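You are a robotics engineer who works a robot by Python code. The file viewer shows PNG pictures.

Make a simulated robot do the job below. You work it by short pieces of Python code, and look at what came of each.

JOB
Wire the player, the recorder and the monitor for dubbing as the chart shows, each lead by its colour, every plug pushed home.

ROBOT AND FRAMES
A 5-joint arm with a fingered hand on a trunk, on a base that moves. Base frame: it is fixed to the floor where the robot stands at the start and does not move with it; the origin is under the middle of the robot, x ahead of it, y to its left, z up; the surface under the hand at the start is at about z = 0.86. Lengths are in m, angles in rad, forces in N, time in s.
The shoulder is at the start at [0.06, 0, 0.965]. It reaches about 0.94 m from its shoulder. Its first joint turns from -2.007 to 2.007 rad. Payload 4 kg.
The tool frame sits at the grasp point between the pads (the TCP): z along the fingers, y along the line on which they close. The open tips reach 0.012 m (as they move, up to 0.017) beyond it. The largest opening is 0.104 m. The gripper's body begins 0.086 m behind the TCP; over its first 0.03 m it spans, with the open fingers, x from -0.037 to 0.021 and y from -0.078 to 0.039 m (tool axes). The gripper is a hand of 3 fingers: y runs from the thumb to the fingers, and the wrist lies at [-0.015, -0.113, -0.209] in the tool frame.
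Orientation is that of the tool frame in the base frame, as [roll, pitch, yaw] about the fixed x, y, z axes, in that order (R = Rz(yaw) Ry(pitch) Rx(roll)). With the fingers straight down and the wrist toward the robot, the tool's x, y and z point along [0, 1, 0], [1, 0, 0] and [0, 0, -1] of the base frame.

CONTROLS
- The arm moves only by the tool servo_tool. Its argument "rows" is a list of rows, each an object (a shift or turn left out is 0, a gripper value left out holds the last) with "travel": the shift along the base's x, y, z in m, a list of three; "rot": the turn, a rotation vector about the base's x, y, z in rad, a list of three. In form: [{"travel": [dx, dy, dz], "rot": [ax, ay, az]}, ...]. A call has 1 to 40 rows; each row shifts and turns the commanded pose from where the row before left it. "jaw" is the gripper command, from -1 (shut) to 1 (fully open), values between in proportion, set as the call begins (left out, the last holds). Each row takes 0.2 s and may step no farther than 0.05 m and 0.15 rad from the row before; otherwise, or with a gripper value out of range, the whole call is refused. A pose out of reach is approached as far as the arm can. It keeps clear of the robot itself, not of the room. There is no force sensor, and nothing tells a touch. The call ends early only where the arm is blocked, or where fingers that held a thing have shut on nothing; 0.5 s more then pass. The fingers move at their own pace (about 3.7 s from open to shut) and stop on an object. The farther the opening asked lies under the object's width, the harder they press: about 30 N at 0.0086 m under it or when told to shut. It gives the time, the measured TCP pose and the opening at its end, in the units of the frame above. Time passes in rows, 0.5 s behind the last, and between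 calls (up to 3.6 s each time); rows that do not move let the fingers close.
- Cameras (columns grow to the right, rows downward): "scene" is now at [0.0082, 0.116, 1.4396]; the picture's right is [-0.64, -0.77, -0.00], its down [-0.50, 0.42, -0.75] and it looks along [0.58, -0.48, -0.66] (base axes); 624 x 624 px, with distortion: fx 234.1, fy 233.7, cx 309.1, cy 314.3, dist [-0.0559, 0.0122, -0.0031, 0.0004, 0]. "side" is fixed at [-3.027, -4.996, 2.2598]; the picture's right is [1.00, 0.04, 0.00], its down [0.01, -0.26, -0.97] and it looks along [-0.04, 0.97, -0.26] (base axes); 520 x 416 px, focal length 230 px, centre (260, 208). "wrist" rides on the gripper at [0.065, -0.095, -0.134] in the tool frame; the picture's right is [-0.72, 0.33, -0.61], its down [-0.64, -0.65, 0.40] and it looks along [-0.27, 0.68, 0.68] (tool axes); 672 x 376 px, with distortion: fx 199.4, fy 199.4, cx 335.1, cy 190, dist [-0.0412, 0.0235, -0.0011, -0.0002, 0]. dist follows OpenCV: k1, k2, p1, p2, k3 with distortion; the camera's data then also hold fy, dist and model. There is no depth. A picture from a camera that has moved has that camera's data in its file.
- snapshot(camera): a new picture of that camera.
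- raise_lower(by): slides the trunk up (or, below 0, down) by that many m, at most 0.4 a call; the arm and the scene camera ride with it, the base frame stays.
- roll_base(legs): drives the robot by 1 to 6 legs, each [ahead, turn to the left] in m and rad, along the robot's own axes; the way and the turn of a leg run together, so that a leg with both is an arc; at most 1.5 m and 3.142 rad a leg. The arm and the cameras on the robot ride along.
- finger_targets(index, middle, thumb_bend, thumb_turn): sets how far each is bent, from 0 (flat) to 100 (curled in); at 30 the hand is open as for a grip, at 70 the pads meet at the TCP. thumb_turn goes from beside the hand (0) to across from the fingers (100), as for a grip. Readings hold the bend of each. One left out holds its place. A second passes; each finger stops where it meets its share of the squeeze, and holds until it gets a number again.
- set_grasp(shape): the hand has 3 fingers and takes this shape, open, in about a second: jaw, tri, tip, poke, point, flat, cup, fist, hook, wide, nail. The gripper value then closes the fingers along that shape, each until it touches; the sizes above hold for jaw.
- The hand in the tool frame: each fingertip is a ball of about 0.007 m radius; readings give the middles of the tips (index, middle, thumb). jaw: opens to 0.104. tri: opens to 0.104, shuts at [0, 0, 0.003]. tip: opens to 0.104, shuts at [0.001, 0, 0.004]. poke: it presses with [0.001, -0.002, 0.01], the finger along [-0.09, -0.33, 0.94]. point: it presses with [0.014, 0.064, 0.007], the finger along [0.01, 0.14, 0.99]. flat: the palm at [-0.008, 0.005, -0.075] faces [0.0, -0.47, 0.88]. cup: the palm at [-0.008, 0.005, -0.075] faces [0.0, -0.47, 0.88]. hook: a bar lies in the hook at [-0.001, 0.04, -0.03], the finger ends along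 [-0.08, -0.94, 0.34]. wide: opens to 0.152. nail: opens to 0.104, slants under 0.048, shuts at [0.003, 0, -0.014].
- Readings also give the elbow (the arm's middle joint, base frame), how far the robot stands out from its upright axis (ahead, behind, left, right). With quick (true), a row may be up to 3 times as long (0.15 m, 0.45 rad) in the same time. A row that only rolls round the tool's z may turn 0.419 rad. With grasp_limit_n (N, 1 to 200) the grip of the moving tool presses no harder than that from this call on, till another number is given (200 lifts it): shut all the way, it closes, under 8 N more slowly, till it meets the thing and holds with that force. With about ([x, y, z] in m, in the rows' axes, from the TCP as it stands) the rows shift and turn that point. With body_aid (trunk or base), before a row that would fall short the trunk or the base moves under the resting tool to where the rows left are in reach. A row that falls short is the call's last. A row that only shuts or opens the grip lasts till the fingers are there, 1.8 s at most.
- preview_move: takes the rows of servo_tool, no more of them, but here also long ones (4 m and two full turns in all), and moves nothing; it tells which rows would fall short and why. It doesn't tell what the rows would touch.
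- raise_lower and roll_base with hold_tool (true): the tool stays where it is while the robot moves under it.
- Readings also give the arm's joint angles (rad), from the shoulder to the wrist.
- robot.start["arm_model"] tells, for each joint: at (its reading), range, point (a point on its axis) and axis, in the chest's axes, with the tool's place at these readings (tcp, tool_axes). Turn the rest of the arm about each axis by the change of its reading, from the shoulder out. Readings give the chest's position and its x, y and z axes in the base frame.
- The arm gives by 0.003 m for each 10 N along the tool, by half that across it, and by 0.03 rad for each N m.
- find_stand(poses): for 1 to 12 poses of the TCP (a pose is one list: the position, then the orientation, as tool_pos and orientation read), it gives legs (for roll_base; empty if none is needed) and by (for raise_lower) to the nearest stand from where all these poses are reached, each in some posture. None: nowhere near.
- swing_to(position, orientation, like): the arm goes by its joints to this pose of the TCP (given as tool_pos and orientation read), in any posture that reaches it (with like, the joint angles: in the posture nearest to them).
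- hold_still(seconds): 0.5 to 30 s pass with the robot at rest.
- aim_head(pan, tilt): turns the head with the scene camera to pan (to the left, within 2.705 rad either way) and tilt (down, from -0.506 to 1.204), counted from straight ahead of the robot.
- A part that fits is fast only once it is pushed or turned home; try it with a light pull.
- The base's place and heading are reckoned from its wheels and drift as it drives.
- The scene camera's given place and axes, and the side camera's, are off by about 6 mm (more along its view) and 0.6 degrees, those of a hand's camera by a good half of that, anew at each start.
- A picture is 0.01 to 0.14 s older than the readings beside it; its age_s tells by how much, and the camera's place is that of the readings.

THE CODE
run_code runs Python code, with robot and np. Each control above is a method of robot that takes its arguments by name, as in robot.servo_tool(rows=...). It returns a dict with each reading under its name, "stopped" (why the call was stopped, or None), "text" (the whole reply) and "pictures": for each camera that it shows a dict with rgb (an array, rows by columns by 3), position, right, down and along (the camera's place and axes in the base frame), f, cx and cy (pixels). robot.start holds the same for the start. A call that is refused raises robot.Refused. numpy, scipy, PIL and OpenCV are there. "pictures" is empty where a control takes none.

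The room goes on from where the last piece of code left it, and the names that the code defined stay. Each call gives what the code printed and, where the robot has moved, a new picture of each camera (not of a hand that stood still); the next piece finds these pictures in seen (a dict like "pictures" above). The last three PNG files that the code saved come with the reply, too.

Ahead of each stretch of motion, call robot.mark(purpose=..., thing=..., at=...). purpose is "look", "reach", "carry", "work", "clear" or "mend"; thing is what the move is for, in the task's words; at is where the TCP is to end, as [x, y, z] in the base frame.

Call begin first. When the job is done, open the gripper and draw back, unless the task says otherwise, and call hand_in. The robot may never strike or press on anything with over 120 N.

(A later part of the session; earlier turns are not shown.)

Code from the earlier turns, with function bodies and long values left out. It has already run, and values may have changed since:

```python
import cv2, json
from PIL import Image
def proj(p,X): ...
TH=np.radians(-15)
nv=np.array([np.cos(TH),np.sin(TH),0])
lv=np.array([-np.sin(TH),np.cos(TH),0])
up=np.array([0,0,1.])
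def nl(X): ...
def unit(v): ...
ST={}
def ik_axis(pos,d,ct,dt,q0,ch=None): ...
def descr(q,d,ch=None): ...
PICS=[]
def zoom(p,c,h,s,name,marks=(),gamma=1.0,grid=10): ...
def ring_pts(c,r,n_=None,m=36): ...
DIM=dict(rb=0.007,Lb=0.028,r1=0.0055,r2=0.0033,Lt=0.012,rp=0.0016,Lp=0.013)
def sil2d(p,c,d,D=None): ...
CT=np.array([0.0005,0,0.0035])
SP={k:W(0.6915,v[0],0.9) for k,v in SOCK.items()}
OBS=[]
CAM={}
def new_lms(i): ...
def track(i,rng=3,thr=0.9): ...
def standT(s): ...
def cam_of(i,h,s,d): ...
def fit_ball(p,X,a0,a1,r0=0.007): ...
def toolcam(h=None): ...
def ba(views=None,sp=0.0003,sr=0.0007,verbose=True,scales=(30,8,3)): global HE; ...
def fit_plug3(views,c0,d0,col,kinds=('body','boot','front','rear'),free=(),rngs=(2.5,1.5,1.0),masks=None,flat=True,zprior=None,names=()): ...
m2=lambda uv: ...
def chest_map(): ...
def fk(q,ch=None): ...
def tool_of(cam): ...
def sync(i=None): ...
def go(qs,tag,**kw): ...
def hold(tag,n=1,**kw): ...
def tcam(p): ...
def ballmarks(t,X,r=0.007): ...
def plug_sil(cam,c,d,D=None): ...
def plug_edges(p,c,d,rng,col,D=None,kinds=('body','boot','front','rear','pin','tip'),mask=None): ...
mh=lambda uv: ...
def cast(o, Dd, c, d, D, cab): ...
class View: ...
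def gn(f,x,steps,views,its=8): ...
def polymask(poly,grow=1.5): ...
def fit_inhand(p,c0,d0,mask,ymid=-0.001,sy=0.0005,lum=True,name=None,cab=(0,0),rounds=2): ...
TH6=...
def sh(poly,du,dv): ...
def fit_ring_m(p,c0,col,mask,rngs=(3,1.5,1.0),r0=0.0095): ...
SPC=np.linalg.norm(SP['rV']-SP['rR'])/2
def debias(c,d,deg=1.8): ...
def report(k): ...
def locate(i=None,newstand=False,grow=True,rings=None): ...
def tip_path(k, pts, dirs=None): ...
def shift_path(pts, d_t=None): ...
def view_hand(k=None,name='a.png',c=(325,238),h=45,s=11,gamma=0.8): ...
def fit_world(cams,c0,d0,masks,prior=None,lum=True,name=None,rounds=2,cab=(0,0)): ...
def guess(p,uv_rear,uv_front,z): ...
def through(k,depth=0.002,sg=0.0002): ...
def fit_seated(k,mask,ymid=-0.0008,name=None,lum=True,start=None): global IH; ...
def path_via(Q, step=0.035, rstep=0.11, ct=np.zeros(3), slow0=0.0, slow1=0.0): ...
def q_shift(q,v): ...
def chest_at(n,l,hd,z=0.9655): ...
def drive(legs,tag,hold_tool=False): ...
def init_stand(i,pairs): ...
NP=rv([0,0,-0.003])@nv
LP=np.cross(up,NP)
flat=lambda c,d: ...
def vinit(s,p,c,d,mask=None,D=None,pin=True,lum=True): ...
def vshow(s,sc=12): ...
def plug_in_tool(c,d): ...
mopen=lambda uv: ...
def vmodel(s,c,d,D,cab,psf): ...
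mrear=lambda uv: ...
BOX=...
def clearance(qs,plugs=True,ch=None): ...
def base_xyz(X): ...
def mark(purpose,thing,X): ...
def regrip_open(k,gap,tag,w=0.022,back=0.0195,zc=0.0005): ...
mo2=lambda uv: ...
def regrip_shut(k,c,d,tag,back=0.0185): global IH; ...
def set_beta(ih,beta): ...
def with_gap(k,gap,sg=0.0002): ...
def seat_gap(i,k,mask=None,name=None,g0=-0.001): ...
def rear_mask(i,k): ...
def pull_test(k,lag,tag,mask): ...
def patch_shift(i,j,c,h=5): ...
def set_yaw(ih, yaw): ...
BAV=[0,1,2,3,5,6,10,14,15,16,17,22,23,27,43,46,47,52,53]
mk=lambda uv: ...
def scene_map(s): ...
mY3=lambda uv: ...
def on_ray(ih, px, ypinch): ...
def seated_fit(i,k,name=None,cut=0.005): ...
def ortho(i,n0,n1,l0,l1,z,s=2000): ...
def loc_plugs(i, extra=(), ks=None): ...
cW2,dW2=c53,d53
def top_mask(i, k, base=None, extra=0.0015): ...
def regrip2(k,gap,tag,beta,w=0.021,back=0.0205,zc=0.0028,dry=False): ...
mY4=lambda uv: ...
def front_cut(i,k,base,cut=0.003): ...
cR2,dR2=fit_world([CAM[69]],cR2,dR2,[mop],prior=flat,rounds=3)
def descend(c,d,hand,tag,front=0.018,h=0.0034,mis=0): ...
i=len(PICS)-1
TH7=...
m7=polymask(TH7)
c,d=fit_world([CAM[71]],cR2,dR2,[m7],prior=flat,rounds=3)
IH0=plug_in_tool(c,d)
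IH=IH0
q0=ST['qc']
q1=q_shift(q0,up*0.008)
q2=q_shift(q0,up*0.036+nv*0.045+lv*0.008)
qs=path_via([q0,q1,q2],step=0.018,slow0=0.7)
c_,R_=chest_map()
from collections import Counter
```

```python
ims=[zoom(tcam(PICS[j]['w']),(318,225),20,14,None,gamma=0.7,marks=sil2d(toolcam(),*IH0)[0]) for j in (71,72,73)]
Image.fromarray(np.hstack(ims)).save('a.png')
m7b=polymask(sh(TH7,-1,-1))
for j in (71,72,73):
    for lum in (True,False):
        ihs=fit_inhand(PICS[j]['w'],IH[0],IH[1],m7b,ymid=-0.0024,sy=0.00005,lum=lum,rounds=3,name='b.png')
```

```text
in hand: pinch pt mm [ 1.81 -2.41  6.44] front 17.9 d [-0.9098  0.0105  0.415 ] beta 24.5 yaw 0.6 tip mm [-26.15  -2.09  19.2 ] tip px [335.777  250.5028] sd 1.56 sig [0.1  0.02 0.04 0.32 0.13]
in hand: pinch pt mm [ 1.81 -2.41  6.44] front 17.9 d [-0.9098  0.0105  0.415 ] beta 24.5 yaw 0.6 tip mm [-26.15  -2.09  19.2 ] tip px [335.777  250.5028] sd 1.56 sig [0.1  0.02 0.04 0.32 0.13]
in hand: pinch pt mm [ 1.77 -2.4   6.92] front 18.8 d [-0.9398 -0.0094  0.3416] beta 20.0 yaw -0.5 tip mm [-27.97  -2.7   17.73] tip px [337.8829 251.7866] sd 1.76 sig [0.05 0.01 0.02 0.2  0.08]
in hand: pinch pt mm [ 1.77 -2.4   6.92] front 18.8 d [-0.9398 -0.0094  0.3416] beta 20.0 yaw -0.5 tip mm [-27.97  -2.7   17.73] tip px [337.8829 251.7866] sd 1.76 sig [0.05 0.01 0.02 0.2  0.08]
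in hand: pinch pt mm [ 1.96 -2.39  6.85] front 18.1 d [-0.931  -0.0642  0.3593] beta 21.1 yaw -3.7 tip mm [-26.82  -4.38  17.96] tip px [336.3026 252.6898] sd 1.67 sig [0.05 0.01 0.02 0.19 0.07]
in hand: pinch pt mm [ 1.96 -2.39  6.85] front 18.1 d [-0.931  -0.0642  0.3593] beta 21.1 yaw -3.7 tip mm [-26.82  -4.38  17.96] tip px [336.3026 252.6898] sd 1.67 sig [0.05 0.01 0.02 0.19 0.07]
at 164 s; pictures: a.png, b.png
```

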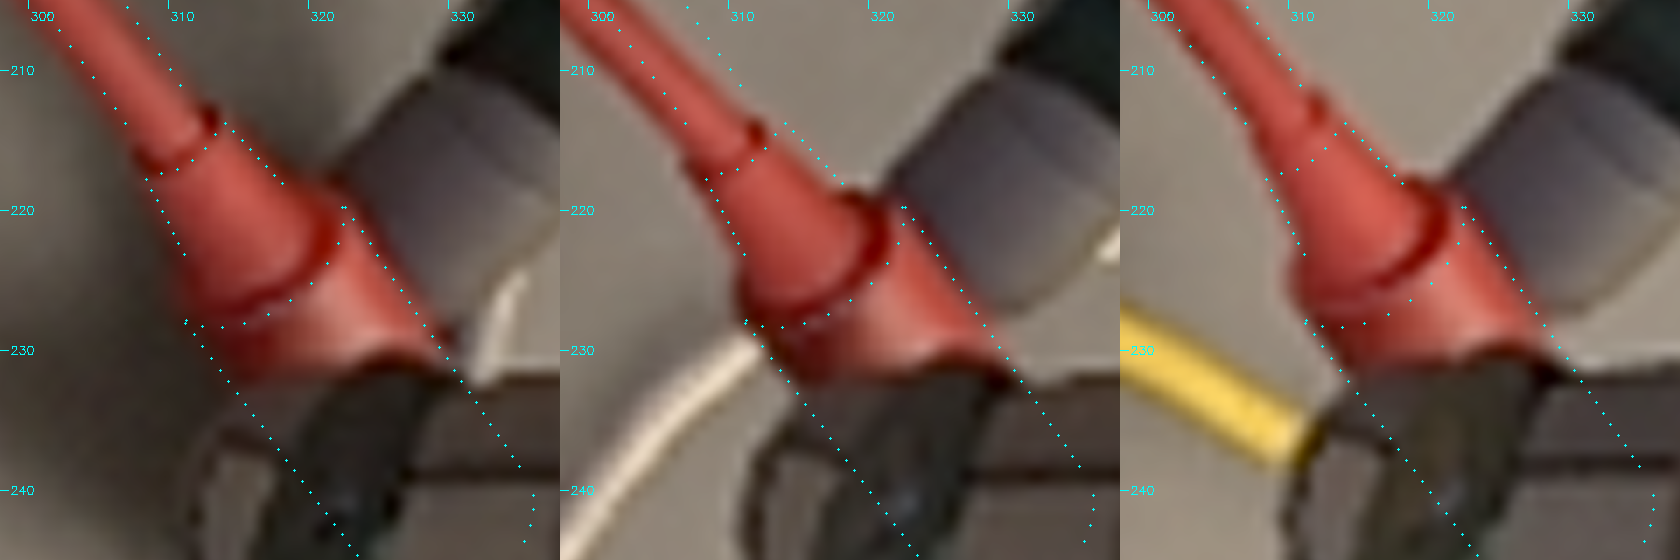

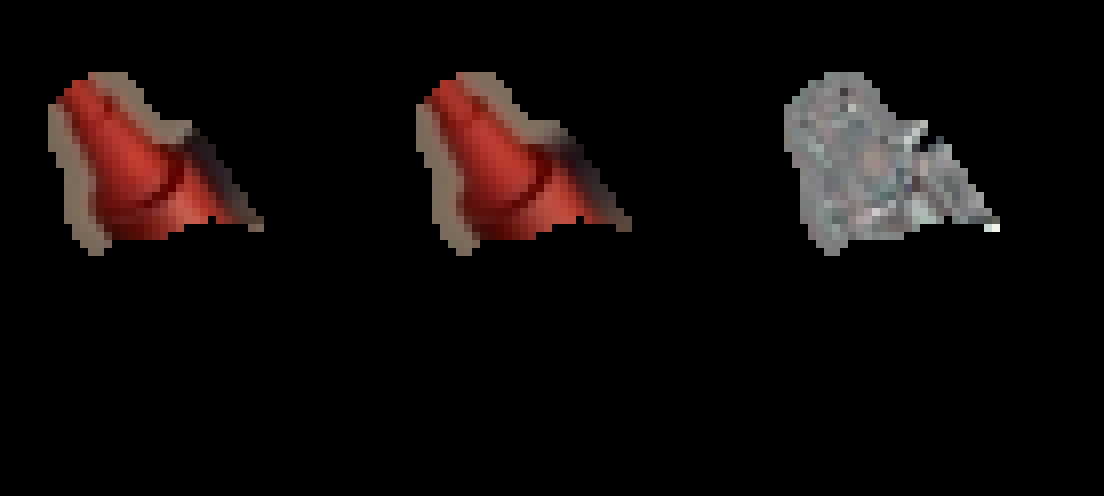

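```python
IH=set_beta(ihs,23.3); tip_t=IH[0]+IH[1]*DIM['Lp']
cW2,dW2=fit_world([CAM[73]],cW2,dW2,[None],prior=flat,rounds=3)
def carry_to(k,seed,pre=0.008,via=(),bump=0.006):
    tip_t=IH[0]+IH[1]*DIM['Lp']
    qa,e=ik_axis(SP[k]-NP*(pre+0.012),NP,tip_t,IH[1],np.array(seed)); assert e<1e-4,e
    qb,e=ik_axis(SP[k]-NP*pre,NP,tip_t,IH[1],qa); assert e<1e-4,e; print(descr(qb,NP))
    qs=path_via([ST['qc']]+list(via)+[qa,qb],step=0.028,rstep=0.13,ct=CT,slow0=0.5,slow1=1.3); clearance(qs); return qs
qs=carry_to('rR',[-1.42,0.57,1.4,0.83,-2.0])
mark('carry','red lead',fk(qs[-1])[0])
r=go(qs,'R2 pre'); i=len(PICS)-1
ihs=fit_inhand(PICS[i]['w'],IH[0],IH[1],m7b,ymid=-0.0024,sy=0.00005,rounds=3,name='b.png')
IH=set_beta(ihs,23.3); report('rR')
view_hand('rR',c=(325,240),h=45,s=11,gamma=0.7)
```

```text
plug front nl [ 0.4716 -0.2327  0.8666] tip [ 0.4749 -0.2451  0.8666] yaw -75.2 pitch 0.0 sd 1.60
q=[-1.407  0.546  1.437  0.851 -2.011] beta=23.3 phi=42.7 cam=[ 0.5414 -0.218   1.0431]
clear mm: {'rec': (30, 't0', 24), 'table': (29, 'i1', 21)} rows 24
[74 R2 pre] t=169.5 stopped=None p=[ 0.5646 -0.3919  0.9041] q=[-1.407  0.548  1.433  0.855 -2.016] w=0.0091 bend=[68.0, 98.0, 64.0, 100.0] tips=[[0.0012, 0.0089, 0.0042], [-0.0083, -0.004, -0.055], [0.0011, -0.0132, 0.0018]] cp=[ 0.0415 -0.0289  0.9658]
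   located 74 26 lms ['pIR', 'pIL', 'pIV', 'oV', 'oL'] med err 0.13 dev [-0.05 -0.01 -0.53 -1.66 -1.19  1.55]
   pose err mm (n,l,z) [-0.12 -0.72 -0.69] mrad [-0.1 -1.7  2.9]
in hand: pinch pt mm [ 2.2  -2.4   7.04] front 18.2 d [-0.914  -0.0519  0.4024] beta 23.7 yaw -3.0 tip mm [-26.14  -4.01  19.52] tip px [334.9178 252.278 ] sd 1.50 sig [0.08 0.02 0.03 0.32 0.11]
tip rel rR: n -8.17 l -1.49 z 0.51 mm; yaw -1.1 pitch 1.2 deg
a.png origin 280 195 scale 11
at 170 s; pictures: scene, wrist, side, b.png, a.png
```

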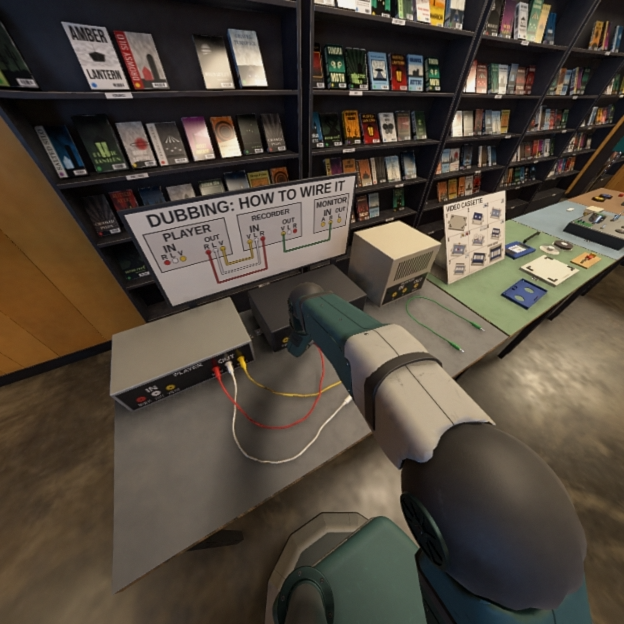

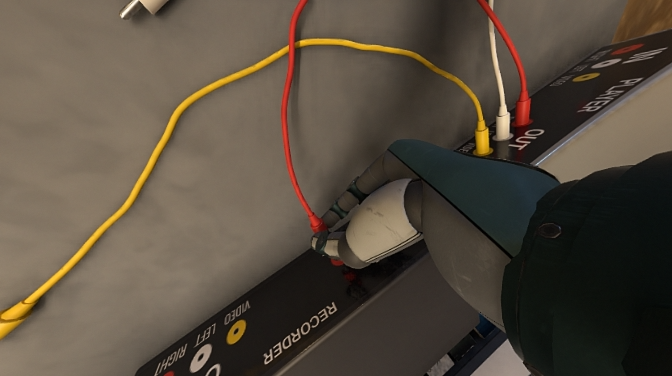

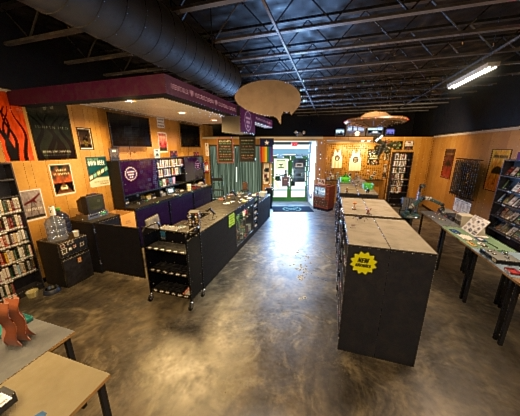

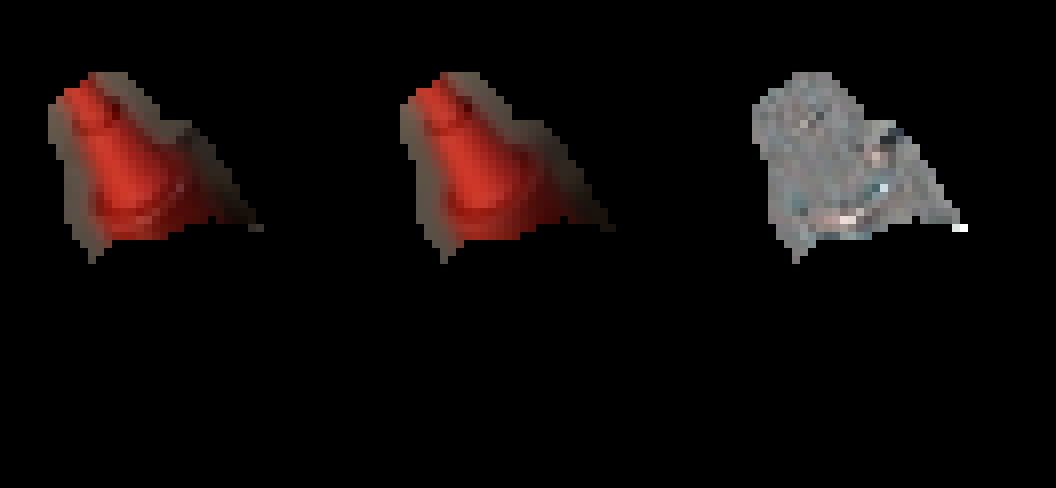

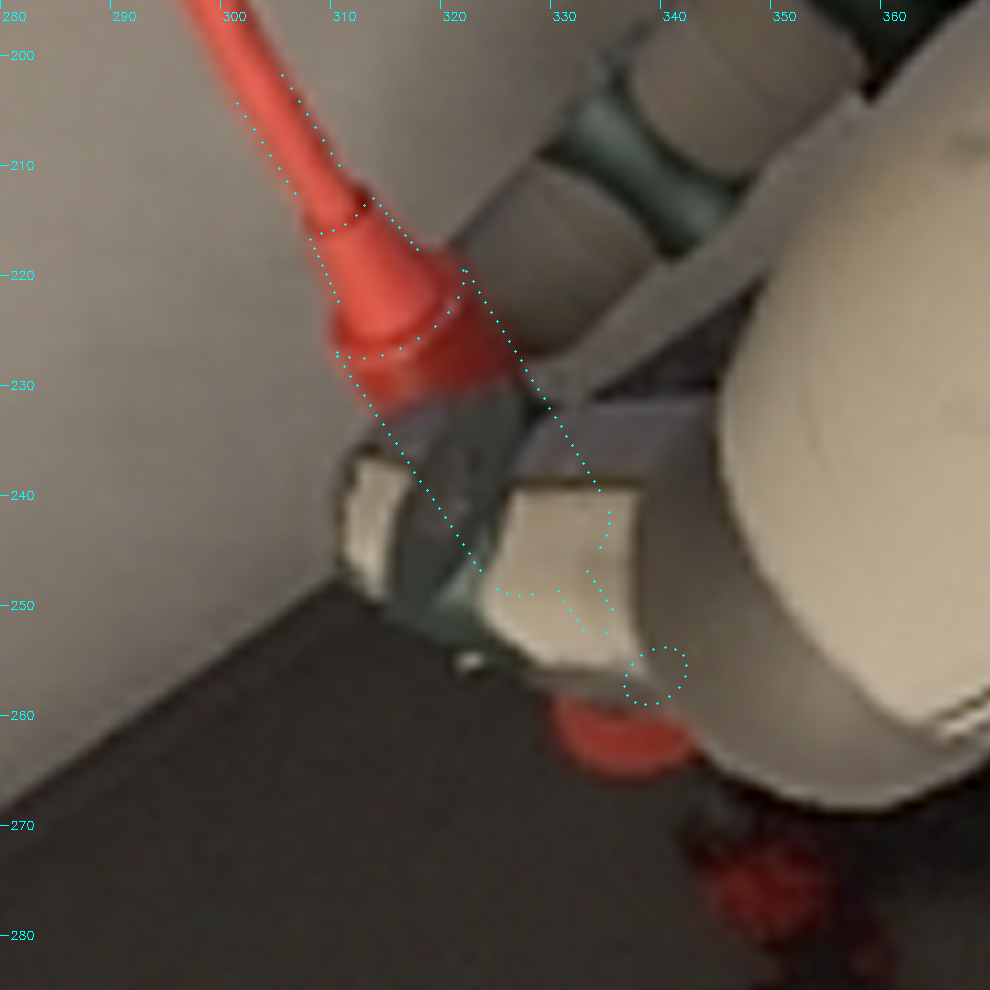

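```python
ihs=fit_inhand(PICS[74]['w'],ihs[0],ihs[1],m7b,ymid=-0.0026,sy=0.00005,rounds=3)
IH=set_beta(ihs,24.1); report('rR')
qs=tip_path('rR',[(-5.5,0,0),(-3.5,0,0),(-2,0,0)])
mark('work','red lead',fk(tip_path('rR',[(4.8,0,0)])[-1])[0])
r=go(qs,'R2 near'); i=len(PICS)-1; report('rR')
ihs=fit_inhand(PICS[i]['w'],ihs[0],ihs[1],m7b,ymid=-0.0026,sy=0.00005,rounds=3)
zoom(CAM[i],(328,243),35,14,'a.png',marks=np.r_[sil2d(toolcam(),*IH)[0],proj(CAM[i],ring_pts(SP['rR'],0.0095,NP,40))],gamma=0.7);
```

```text
in hand: pinch pt mm [ 2.16 -2.6   6.92] front 18.2 d [-0.9156 -0.062   0.3973] beta 23.4 yaw -3.6 tip mm [-26.23  -4.52  19.24] tip px [334.9835 252.7314] sd 1.51 sig [0.08 0.02 0.03 0.3  0.12]
tip rel rR: n -8.17 l -1.66 z -0.05 mm; yaw -1.3 pitch 0.3 deg
[75 R2 near] t=170.4 stopped=None p=[ 0.5716 -0.3921  0.9052] q=[-1.41   0.569  1.395  0.883 -2.03 ] w=0.0092 bend=[68.0, 98.0, 64.0, 100.0] tips=[[0.0012, 0.0089, 0.0042], [-0.0083, -0.004, -0.055], [0.0011, -0.0132, 0.0018]] cp=[ 0.0414 -0.0289  0.9658]
   located 75 59 lms ['pIR', 'pIL', 'pIV', 'oV', 'oL'] med err 0.13 dev [ 0.24  1.08  0.6  -3.65  0.16  1.54]
   pose err mm (n,l,z) [0.07 0.54 0.56] mrad [ 4.3  4.4 -5.2]
tip rel rR: n -1.99 l 0.39 z 0.37 mm; yaw -0.3 pitch -0.3 deg
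in hand: pinch pt mm [ 2.26 -2.6   7.01] front 18.1 d [-0.9087 -0.0569  0.4135] beta 24.4 yaw -3.3 tip mm [-25.79  -4.35  19.78] tip px [334.3689 252.4379] sd 1.60 sig [0.09 0.02 0.04 0.36 0.12]
a.png origin 293 208 scale 14
at 170 s; pictures: scene, wrist, side, a.png
```

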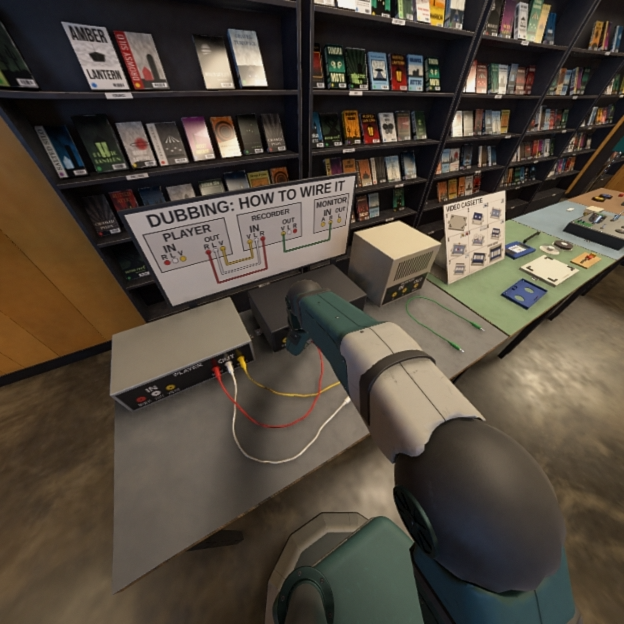

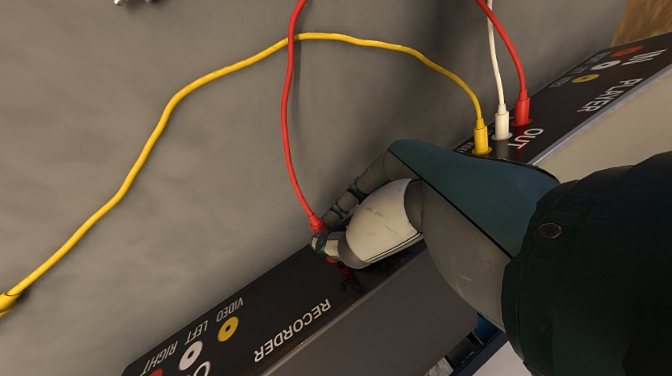

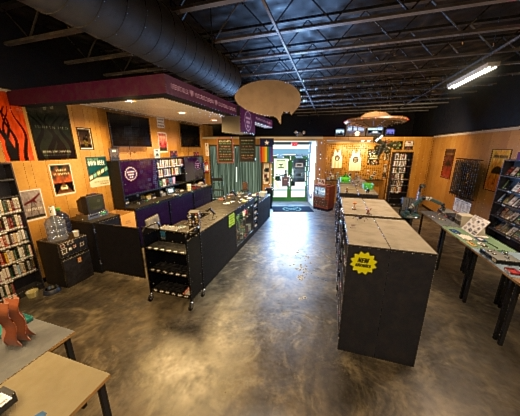

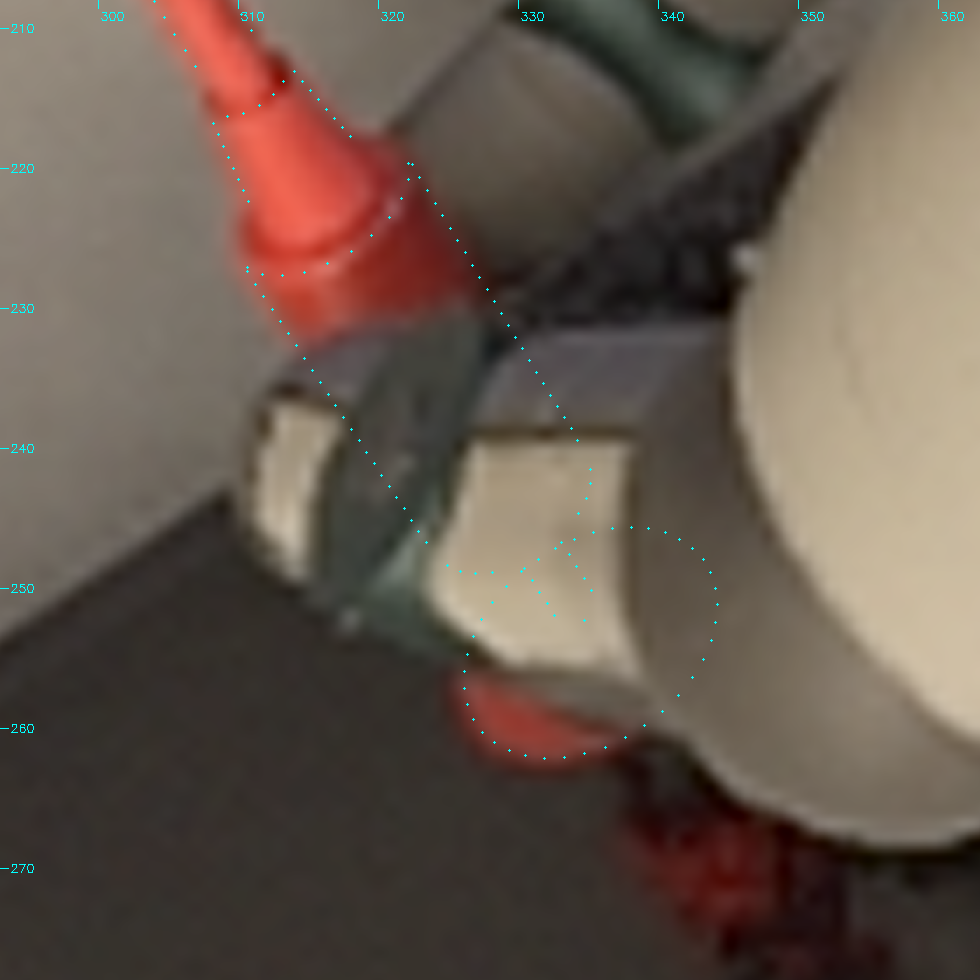

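```python
def ring_edge(i,k,n=24):
    p=CAM[i]; img=p['rgb'].astype(np.float32); Y=img@np.array([0.299,0.587,0.114],np.float32); out=[]
    rs=np.linspace(0.0065,0.0125,61)
    for a in np.arange(n)*2*np.pi/n:
        X=SP[k]+np.outer(rs,np.cos(a)*LP+np.sin(a)*up); U=proj(p,X).astype(np.float32)
        v=cv2.remap(Y,U[None,:,0],U[None,:,1],cv2.INTER_CUBIC)[0]; col=cv2.remap(img,U[None,:,0],U[None,:,1],cv2.INTER_CUBIC)[0]
        a0,a1=v[:10].mean(),v[-10:].mean(); j=np.where((v[:-1]-(a0+a1)/2)*(v[1:]-(a0+a1)/2)<0)[0]
        out.append((round(np.degrees(a)),np.round(U[30]).astype(int).tolist(),round(rs[j[0]]*1e3,2) if len(j)==1 else None,np.round(col[:10].mean(0)).astype(int).tolist()))
    return out
for i in (74,75):
    print([o for o in ring_edge(i,'rR') if o[3][0]>2*o[3][1]])
print([o[2] for o in ring_edge(73,'rR')]); print([o[2] for o in ring_edge(75,'oV')])
```

```text
[(105, [341, 264], np.float64(10.0), [90, 23, 15]), (120, [339, 265], np.float64(9.8), [98, 21, 14]), (135, [337, 265], np.float64(9.7), [102, 23, 17]), (150, [335, 265], np.float64(9.5), [105, 25, 19]), (165, [333, 264], np.float64(9.7), [106, 27, 20]), (180, [332, 262], np.float64(9.7), [97, 29, 21]), (195, [331, 260], np.float64(9.9), [74, 30, 21])]
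[(120, [334, 262], np.float64(9.8), [64, 30, 22]), (135, [332, 262], np.float64(9.8), [93, 33, 25]), (150, [330, 262], np.float64(9.7), [108, 33, 25]), (165, [328, 261], np.float64(9.7), [110, 35, 27]), (180, [327, 259], np.float64(9.6), [96, 38, 29])]
[np.float64(9.7), np.float64(9.5), np.float64(9.5), np.float64(9.5), np.float64(9.5), np.float64(9.4), np.float64(9.3), np.float64(9.6), np.float64(9.4), np.float64(9.3), np.float64(9.5), np.float64(9.4), np.float64(9.3), np.float64(9.5), np.float64(9.3), np.float64(9.4), np.float64(9.3), np.float64(9.6), np.float64(9.4), np.float64(9.7), np.float64(9.5), np.float64(9.4), np.float64(9.5), np.float64(9.4)]
[np.float64(9.4), np.float64(9.5), np.float64(9.2), np.float64(9.4), np.float64(9.5), np.float64(9.4), np.float64(9.6), np.float64(9.5), np.float64(9.5), np.float64(9.4), np.float64(9.5), np.float64(9.5), np.float64(9.5), np.float64(9.4), np.float64(9.7), np.float64(9.3), np.float64(9.5), np.float64(9.6), np.float64(9.3), np.float64(9.4), np.float64(9.4), np.float64(9.4), np.float64(9.3), np.float64(9.4)]
at 170 s; pictures: none, as the robot has not moved
```

```python
qs=tip_path('rR',[(-0.6,-0.15,0.15),(1.0,-0.15,0.15),(3.0,-0.15,0.15),(4.8,-0.15,0.15)])
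r=go(qs,'R2 half'); i=len(PICS)-1; report('rR'); IHa=IH
view_hand('rR',c=(325,238),h=40,s=12,gamma=0.7)
ihs=fit_inhand(PICS[i]['w'],IH[0],IH[1],m7,ymid=-0.0026,sy=0.00005,rounds=3)
ol,oz,gap=fit_seated('rR',m7,ymid=-0.0025)
```

```text
[76 R2 half] t=171.7 stopped=None p=[ 0.5759 -0.396   0.9046] q=[-1.41   0.583  1.375  0.88  -2.039] w=0.0089 bend=[68.0, 98.0, 64.0, 100.0] tips=[[0.0012, 0.0089, 0.0042], [-0.0083, -0.004, -0.055], [0.0011, -0.0132, 0.0018]] cp=[ 0.0411 -0.0287  0.9658]
   located 76 61 lms ['pIR', 'pIL', 'pIV', 'oV', 'oL'] med err 0.14 dev [ 0.68 -0.37  0.55 -1.8  -0.06  0.76]
   pose err mm (n,l,z) [-1.02 -0.08 -0.04] mrad [-1.8 -0.1  3.2]
tip rel rR: n 3.80 l -0.14 z 0.14 mm; yaw 0.2 pitch 0.0 deg
a.png origin 285 198 scale 12
in hand: pinch pt mm [ 2.03 -2.59  6.67] front 16.1 d [-0.8998  0.0005  0.4362] beta 25.9 yaw 0.0 tip mm [-24.02  -2.58  19.3 ] tip px [333.9398 249.7297] sd 1.40 sig [0.11 0.02 0.04 0.38 0.11]
plug front nl [ 0.6812 -0.2189  0.9008] tip [ 0.694  -0.2188  0.9007] yaw 0.5 pitch -0.2 sd 1.41
pinch [ 2.8583 -2.4206  6.7751] front 17.9 GAP 10.05 mm pinch off axis l -0.24 z 0.11
at 172 s; pictures: scene, wrist, side, a.png
```

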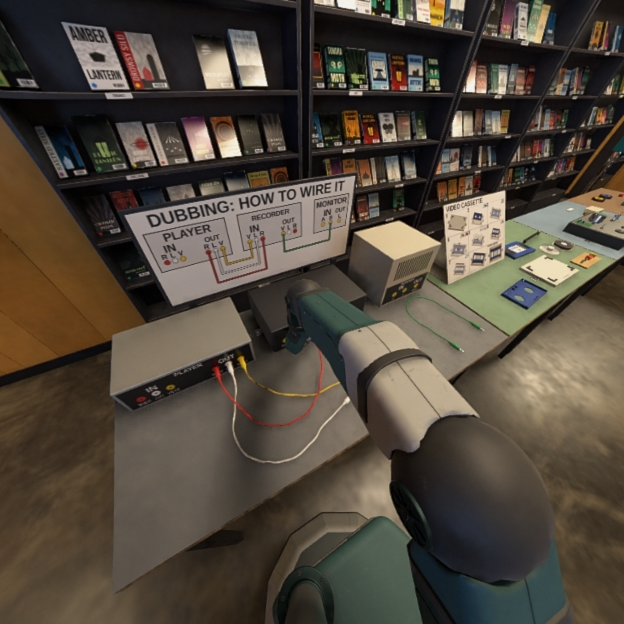

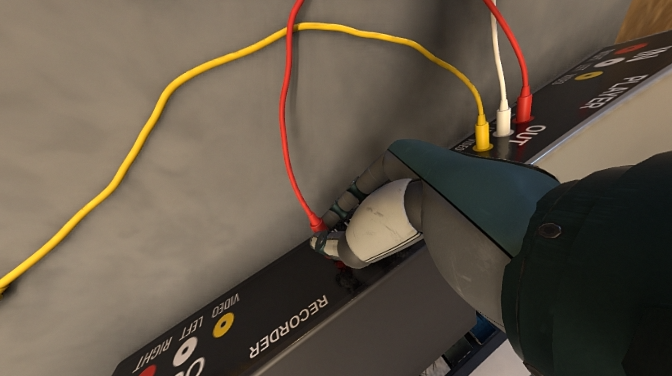

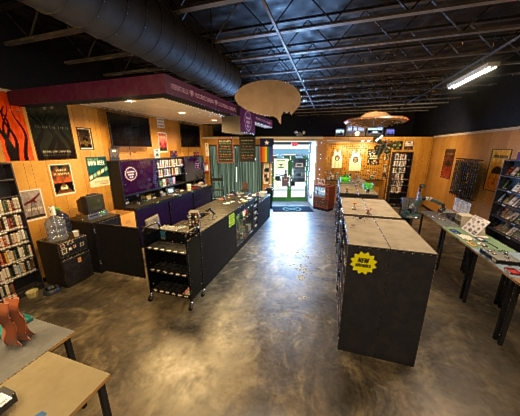

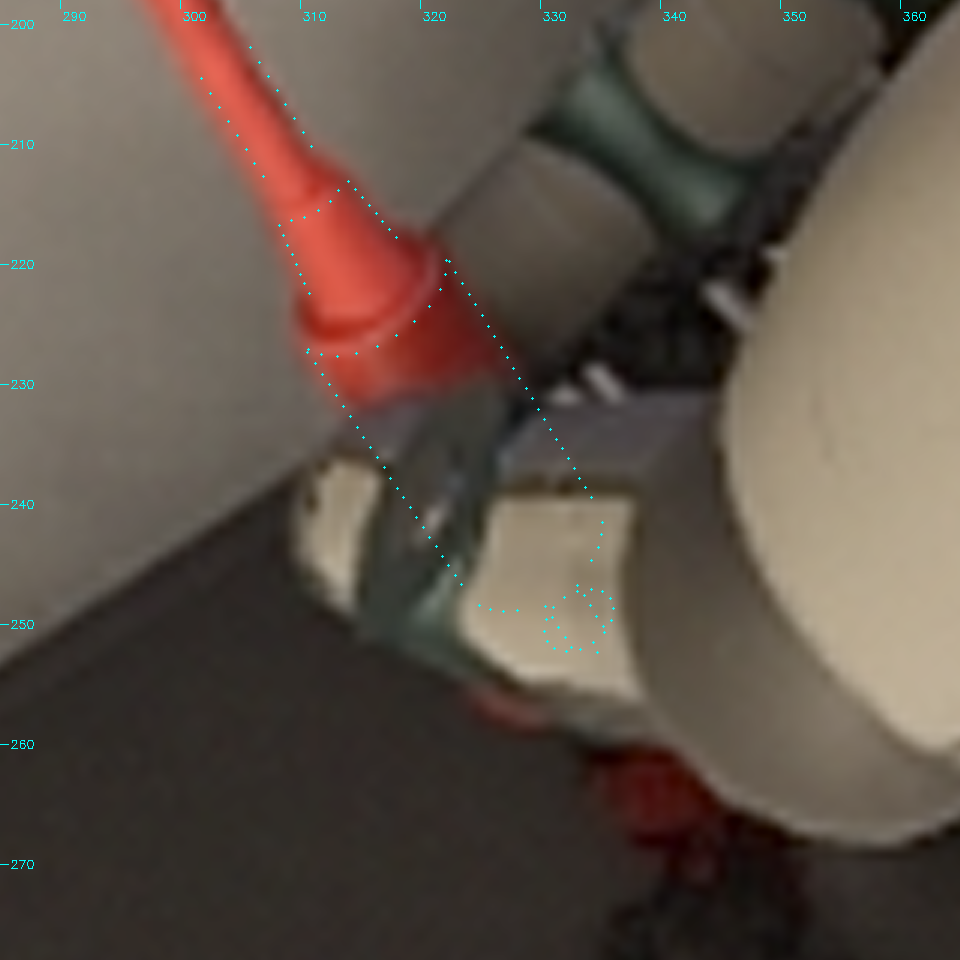

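```python
r=go(shift_path([(1.0,0,0),(2.0,0,0)]),'R2 nudge')
ol,oz,gap=fit_seated('rR',m7,ymid=-0.0025)
view_hand('rR',name='b.png',c=(325,238),h=40,s=12,gamma=0.7)
if gap<9.9 and ST['w']>0.005:
    r=regrip2('rR',gap*1e-3-0.0007,'R2 regrip open',24,zc=0.0024)
    i=len(PICS)-1; c0=SP['rR']-NP*(gap*1e-3)
    zoom(CAM[i],(325,232),40,12,'a.png',marks=sil2d(CAM[i],c0,NP)[0],gamma=0.7); plug_in_tool(c0,NP)
```

```text
[77 R2 nudge] t=172.5 stopped=None p=[ 0.5782 -0.396   0.9052] q=[-1.412  0.59   1.365  0.885 -2.039] w=0.0071 bend=[69.0, 99.0, 66.0, 100.0] tips=[[0.0012, 0.0089, 0.0042], [-0.0086, -0.0025, -0.0578], [0.0026, -0.0132, 0.0034]] cp=[ 0.041  -0.0287  0.9659]
   located 77 66 lms ['pIR', 'pIL', 'pIV', 'oV', 'oL'] med err 0.12 dev [-0.31 -0.04  0.13 -2.85 -1.58  3.55]
   pose err mm (n,l,z) [-0.33  0.06 -0.14] mrad [ 0.1  0.3 -0.6]
plug front nl [ 0.6818 -0.2189  0.9007] tip [ 0.6946 -0.2188  0.9007] yaw 0.7 pitch 0.3 sd 1.57
pinch [ 2.899  -2.452   6.9512] front 16.8 GAP 9.37 mm pinch off axis l -0.33 z -0.14
b.png origin 285 198 scale 12
clear mm: {'rec': (16, 't0', 0), 'table': (26, 'i1', 2)} rows 2
q=[-1.403  0.572  1.407  0.839 -2.014] beta=24.0 phi=42.9 cam=[ 0.5494 -0.222   1.0383]
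[78 R2 regrip open] t=174.2 stopped=None p=[ 0.5744 -0.3997  0.9022] q=[-1.403  0.576  1.396  0.843 -2.014] w=0.0224 bend=[61.0, 93.0, 61.0, 100.0] tips=[[-0.0002, 0.0182, 0.0039], [-0.0095, -0.0026, -0.0479], [-0.0007, -0.0185, 0.003]] cp=[ 0.0412 -0.0288  0.9658]
   located 78 70 lms ['pIR', 'pIL', 'pIV', 'oV', 'oL'] med err 0.14 dev [ 1.36  0.05  1.25 -2.95 -0.3   0.47]
   pose err mm (n,l,z) [ 1.48 -0.02  0.56] mrad [-0.8 -4.1 -1.4]
a.png origin 285 192 scale 12
plug in tool: pinch [ 0.26 -0.41  2.94] front 17.9 beta 24.1 yaw -0.8 tips above axis 33.28
at 174 s; pictures: scene, wrist, side, b.png, a.png
```

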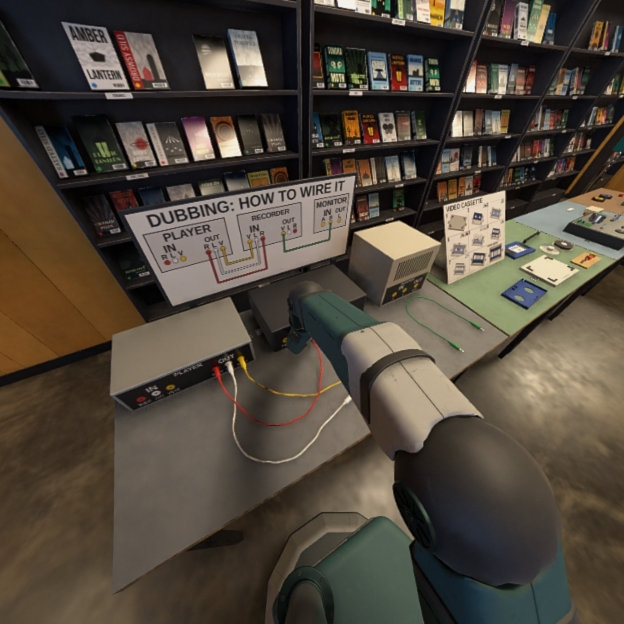

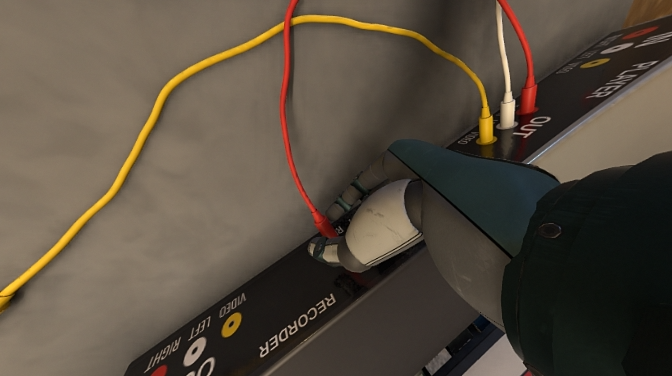

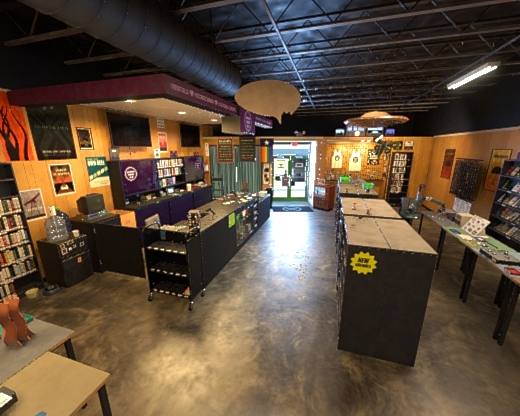

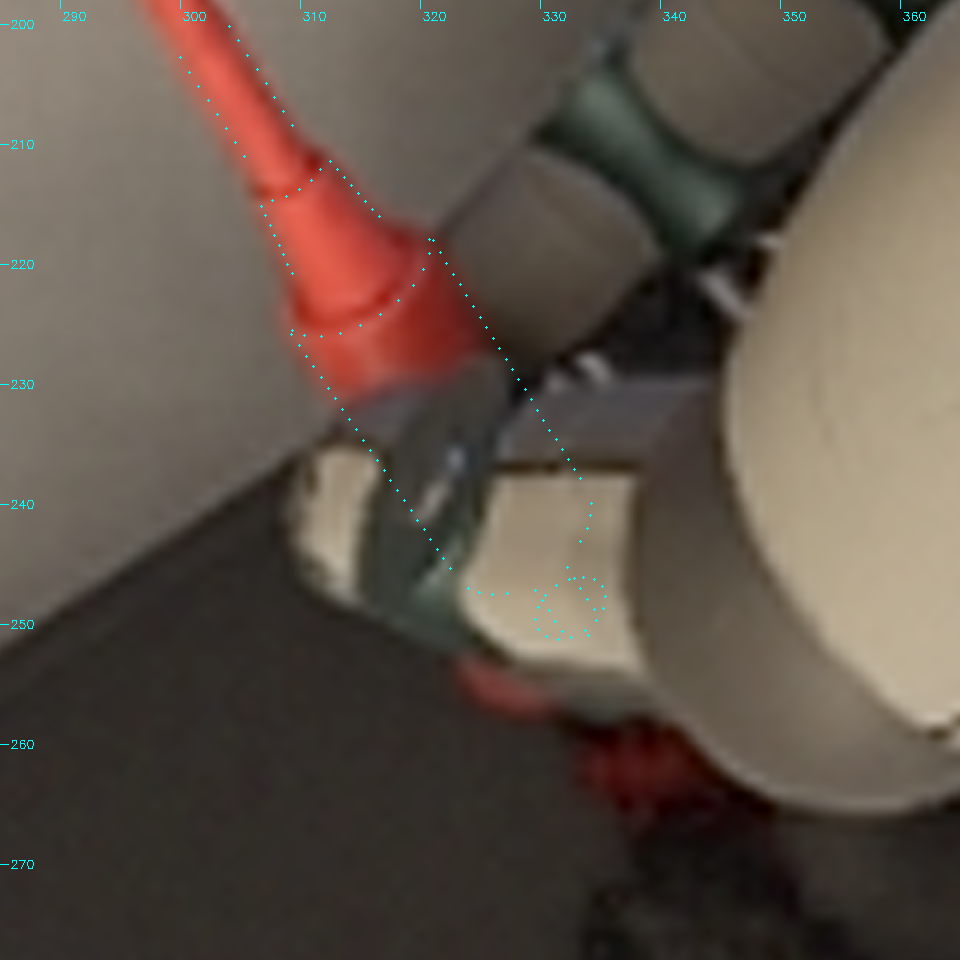

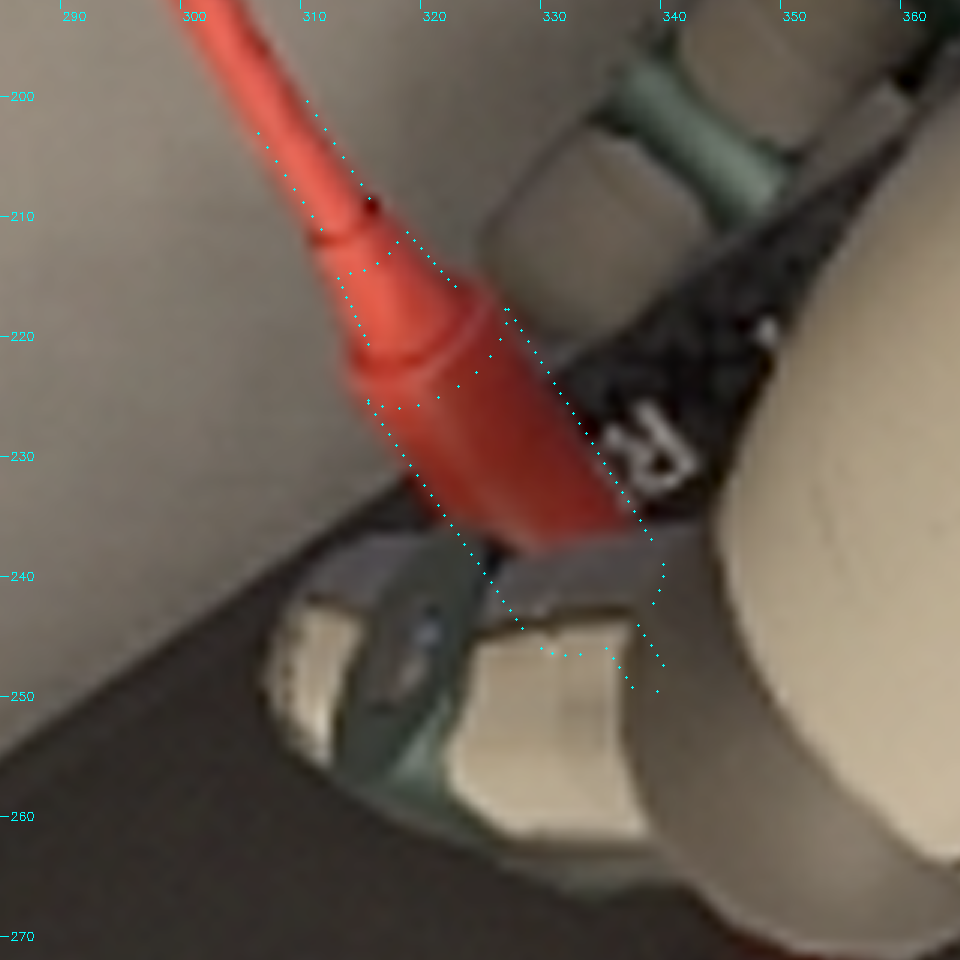

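```python
mo4=polymask([(306,256),(307,244),(311,237.5),(316,236),(323,235),(328,237.5),(345,235.5),(350,220),(420,185),(420,280),(307,280)])
for pr in (through('rR'),with_gap('rR',0.0094),with_gap('rR',0.0085)):
    c,d=fit_world([CAM[78]],c0,unit(NP+up*0.06),[mo4],prior=pr,rounds=3,name='b.png'); print('gap',(SP['rR']-c)@NP*1e3); plug_in_tool(c,d)
```

```text
plug front nl [ 0.6838 -0.2188  0.8991] tip [ 0.6964 -0.2188  0.9013] yaw 0.3 pitch 9.6 sd 1.72
gap 7.397293247812306
plug in tool: pinch [1.07 2.75 6.57] front 19.4 beta 16.7 yaw -7.1 tips above axis 33.28
plug front nl [ 0.6819 -0.2188  0.8997] tip [ 0.6946 -0.2188  0.9008] yaw 0.3 pitch 5.2 sd 1.73
gap 9.316805400370495
plug in tool: pinch [0.92 1.27 4.91] front 17.8 beta 20.0 yaw -4.1 tips above axis 33.28
plug front nl [ 0.6828 -0.2188  0.8994] tip [ 0.6955 -0.2188  0.901 ] yaw 0.3 pitch 7.2 sd 1.72
gap 8.430852894103579
plug in tool: pinch [1.02 1.93 5.63] front 18.6 beta 18.5 yaw -5.5 tips above axis 33.28
at 174 s; pictures: b.png
```

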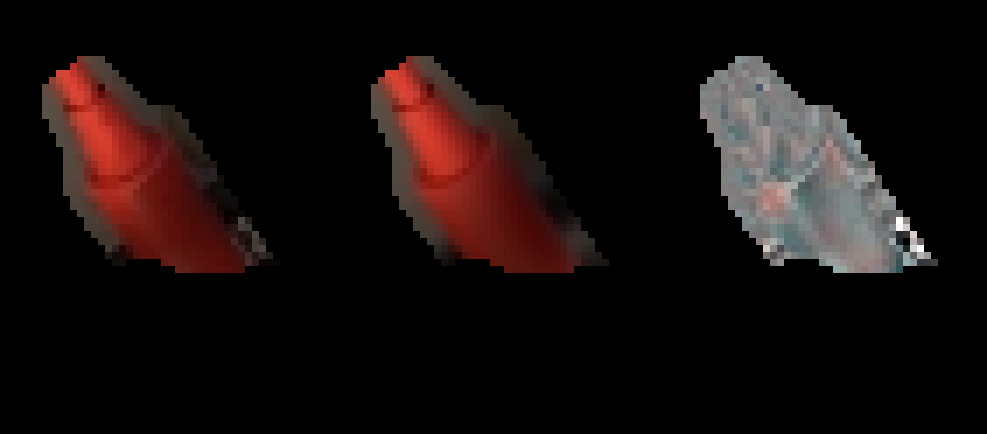

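```python
c,d=fit_world([CAM[78]],c0,unit(NP+up*0.06),[mo4],prior=with_gap('rR',0.0093),rounds=3); IH=plug_in_tool(c,d)
qs=shift_path([(-1.2,0,-2.2)]); qs=qs+[qs[-1]]*4
r=go(qs,'R2 regrip shut',jaw=-1,grasp_limit_n=8); IH=plug_in_tool(c,d)
view_hand('rR',c=(325,235),h=40,s=12,gamma=0.7)
ym=float(ST['tips'][0,1]+ST['tips'][2,1])/2
ol,oz,gap=fit_seated('rR',polymask(sh(TH6,0,1.5)),ymid=ym,name='b.png')
```

```text
plug front nl [ 0.682  -0.2188  0.8996] tip [ 0.6947 -0.2188  0.9009] yaw 0.3 pitch 5.4 sd 1.73
plug in tool: pinch [0.93 1.34 4.99] front 17.9 beta 19.8 yaw -4.3 tips above axis 33.28
[79 R2 regrip shut] t=175.7 stopped=None p=[ 0.5741 -0.3985  0.9   ] q=[-1.403  0.576  1.403  0.838 -2.014] w=0.0087 bend=[67.0, 96.0, 66.0, 100.0] tips=[[0.0013, 0.0098, 0.0042], [-0.0094, -0.0038, -0.0517], [0.0001, -0.0119, 0.0027]] cp=[ 0.0413 -0.0288  0.9659]
   located 79 69 lms ['pIR', 'pIL', 'pIV', 'oV', 'oL'] med err 0.14 dev [ 0.27  0.12  0.92 -2.59 -1.41  2.82]
   pose err mm (n,l,z) [ 0.22 -0.42 -0.04] mrad [ 0.1  0.1 -0.3]
plug in tool: pinch [0.38 0.19 3.21] front 19.1 beta 19.8 yaw -4.3 tips above axis 31.04
a.png origin 285 195 scale 12
plug front nl [ 0.6816 -0.2191  0.9001] tip [ 0.6944 -0.2188  0.9008] yaw 1.3 pitch 3.0 sd 1.43
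pinch [ 0.8556 -1.0413  2.4015] front 19.4 GAP 9.63 mm pinch off axis l -0.72 z -1.63
at 176 s; pictures: scene, wrist, side, a.png, b.png
```

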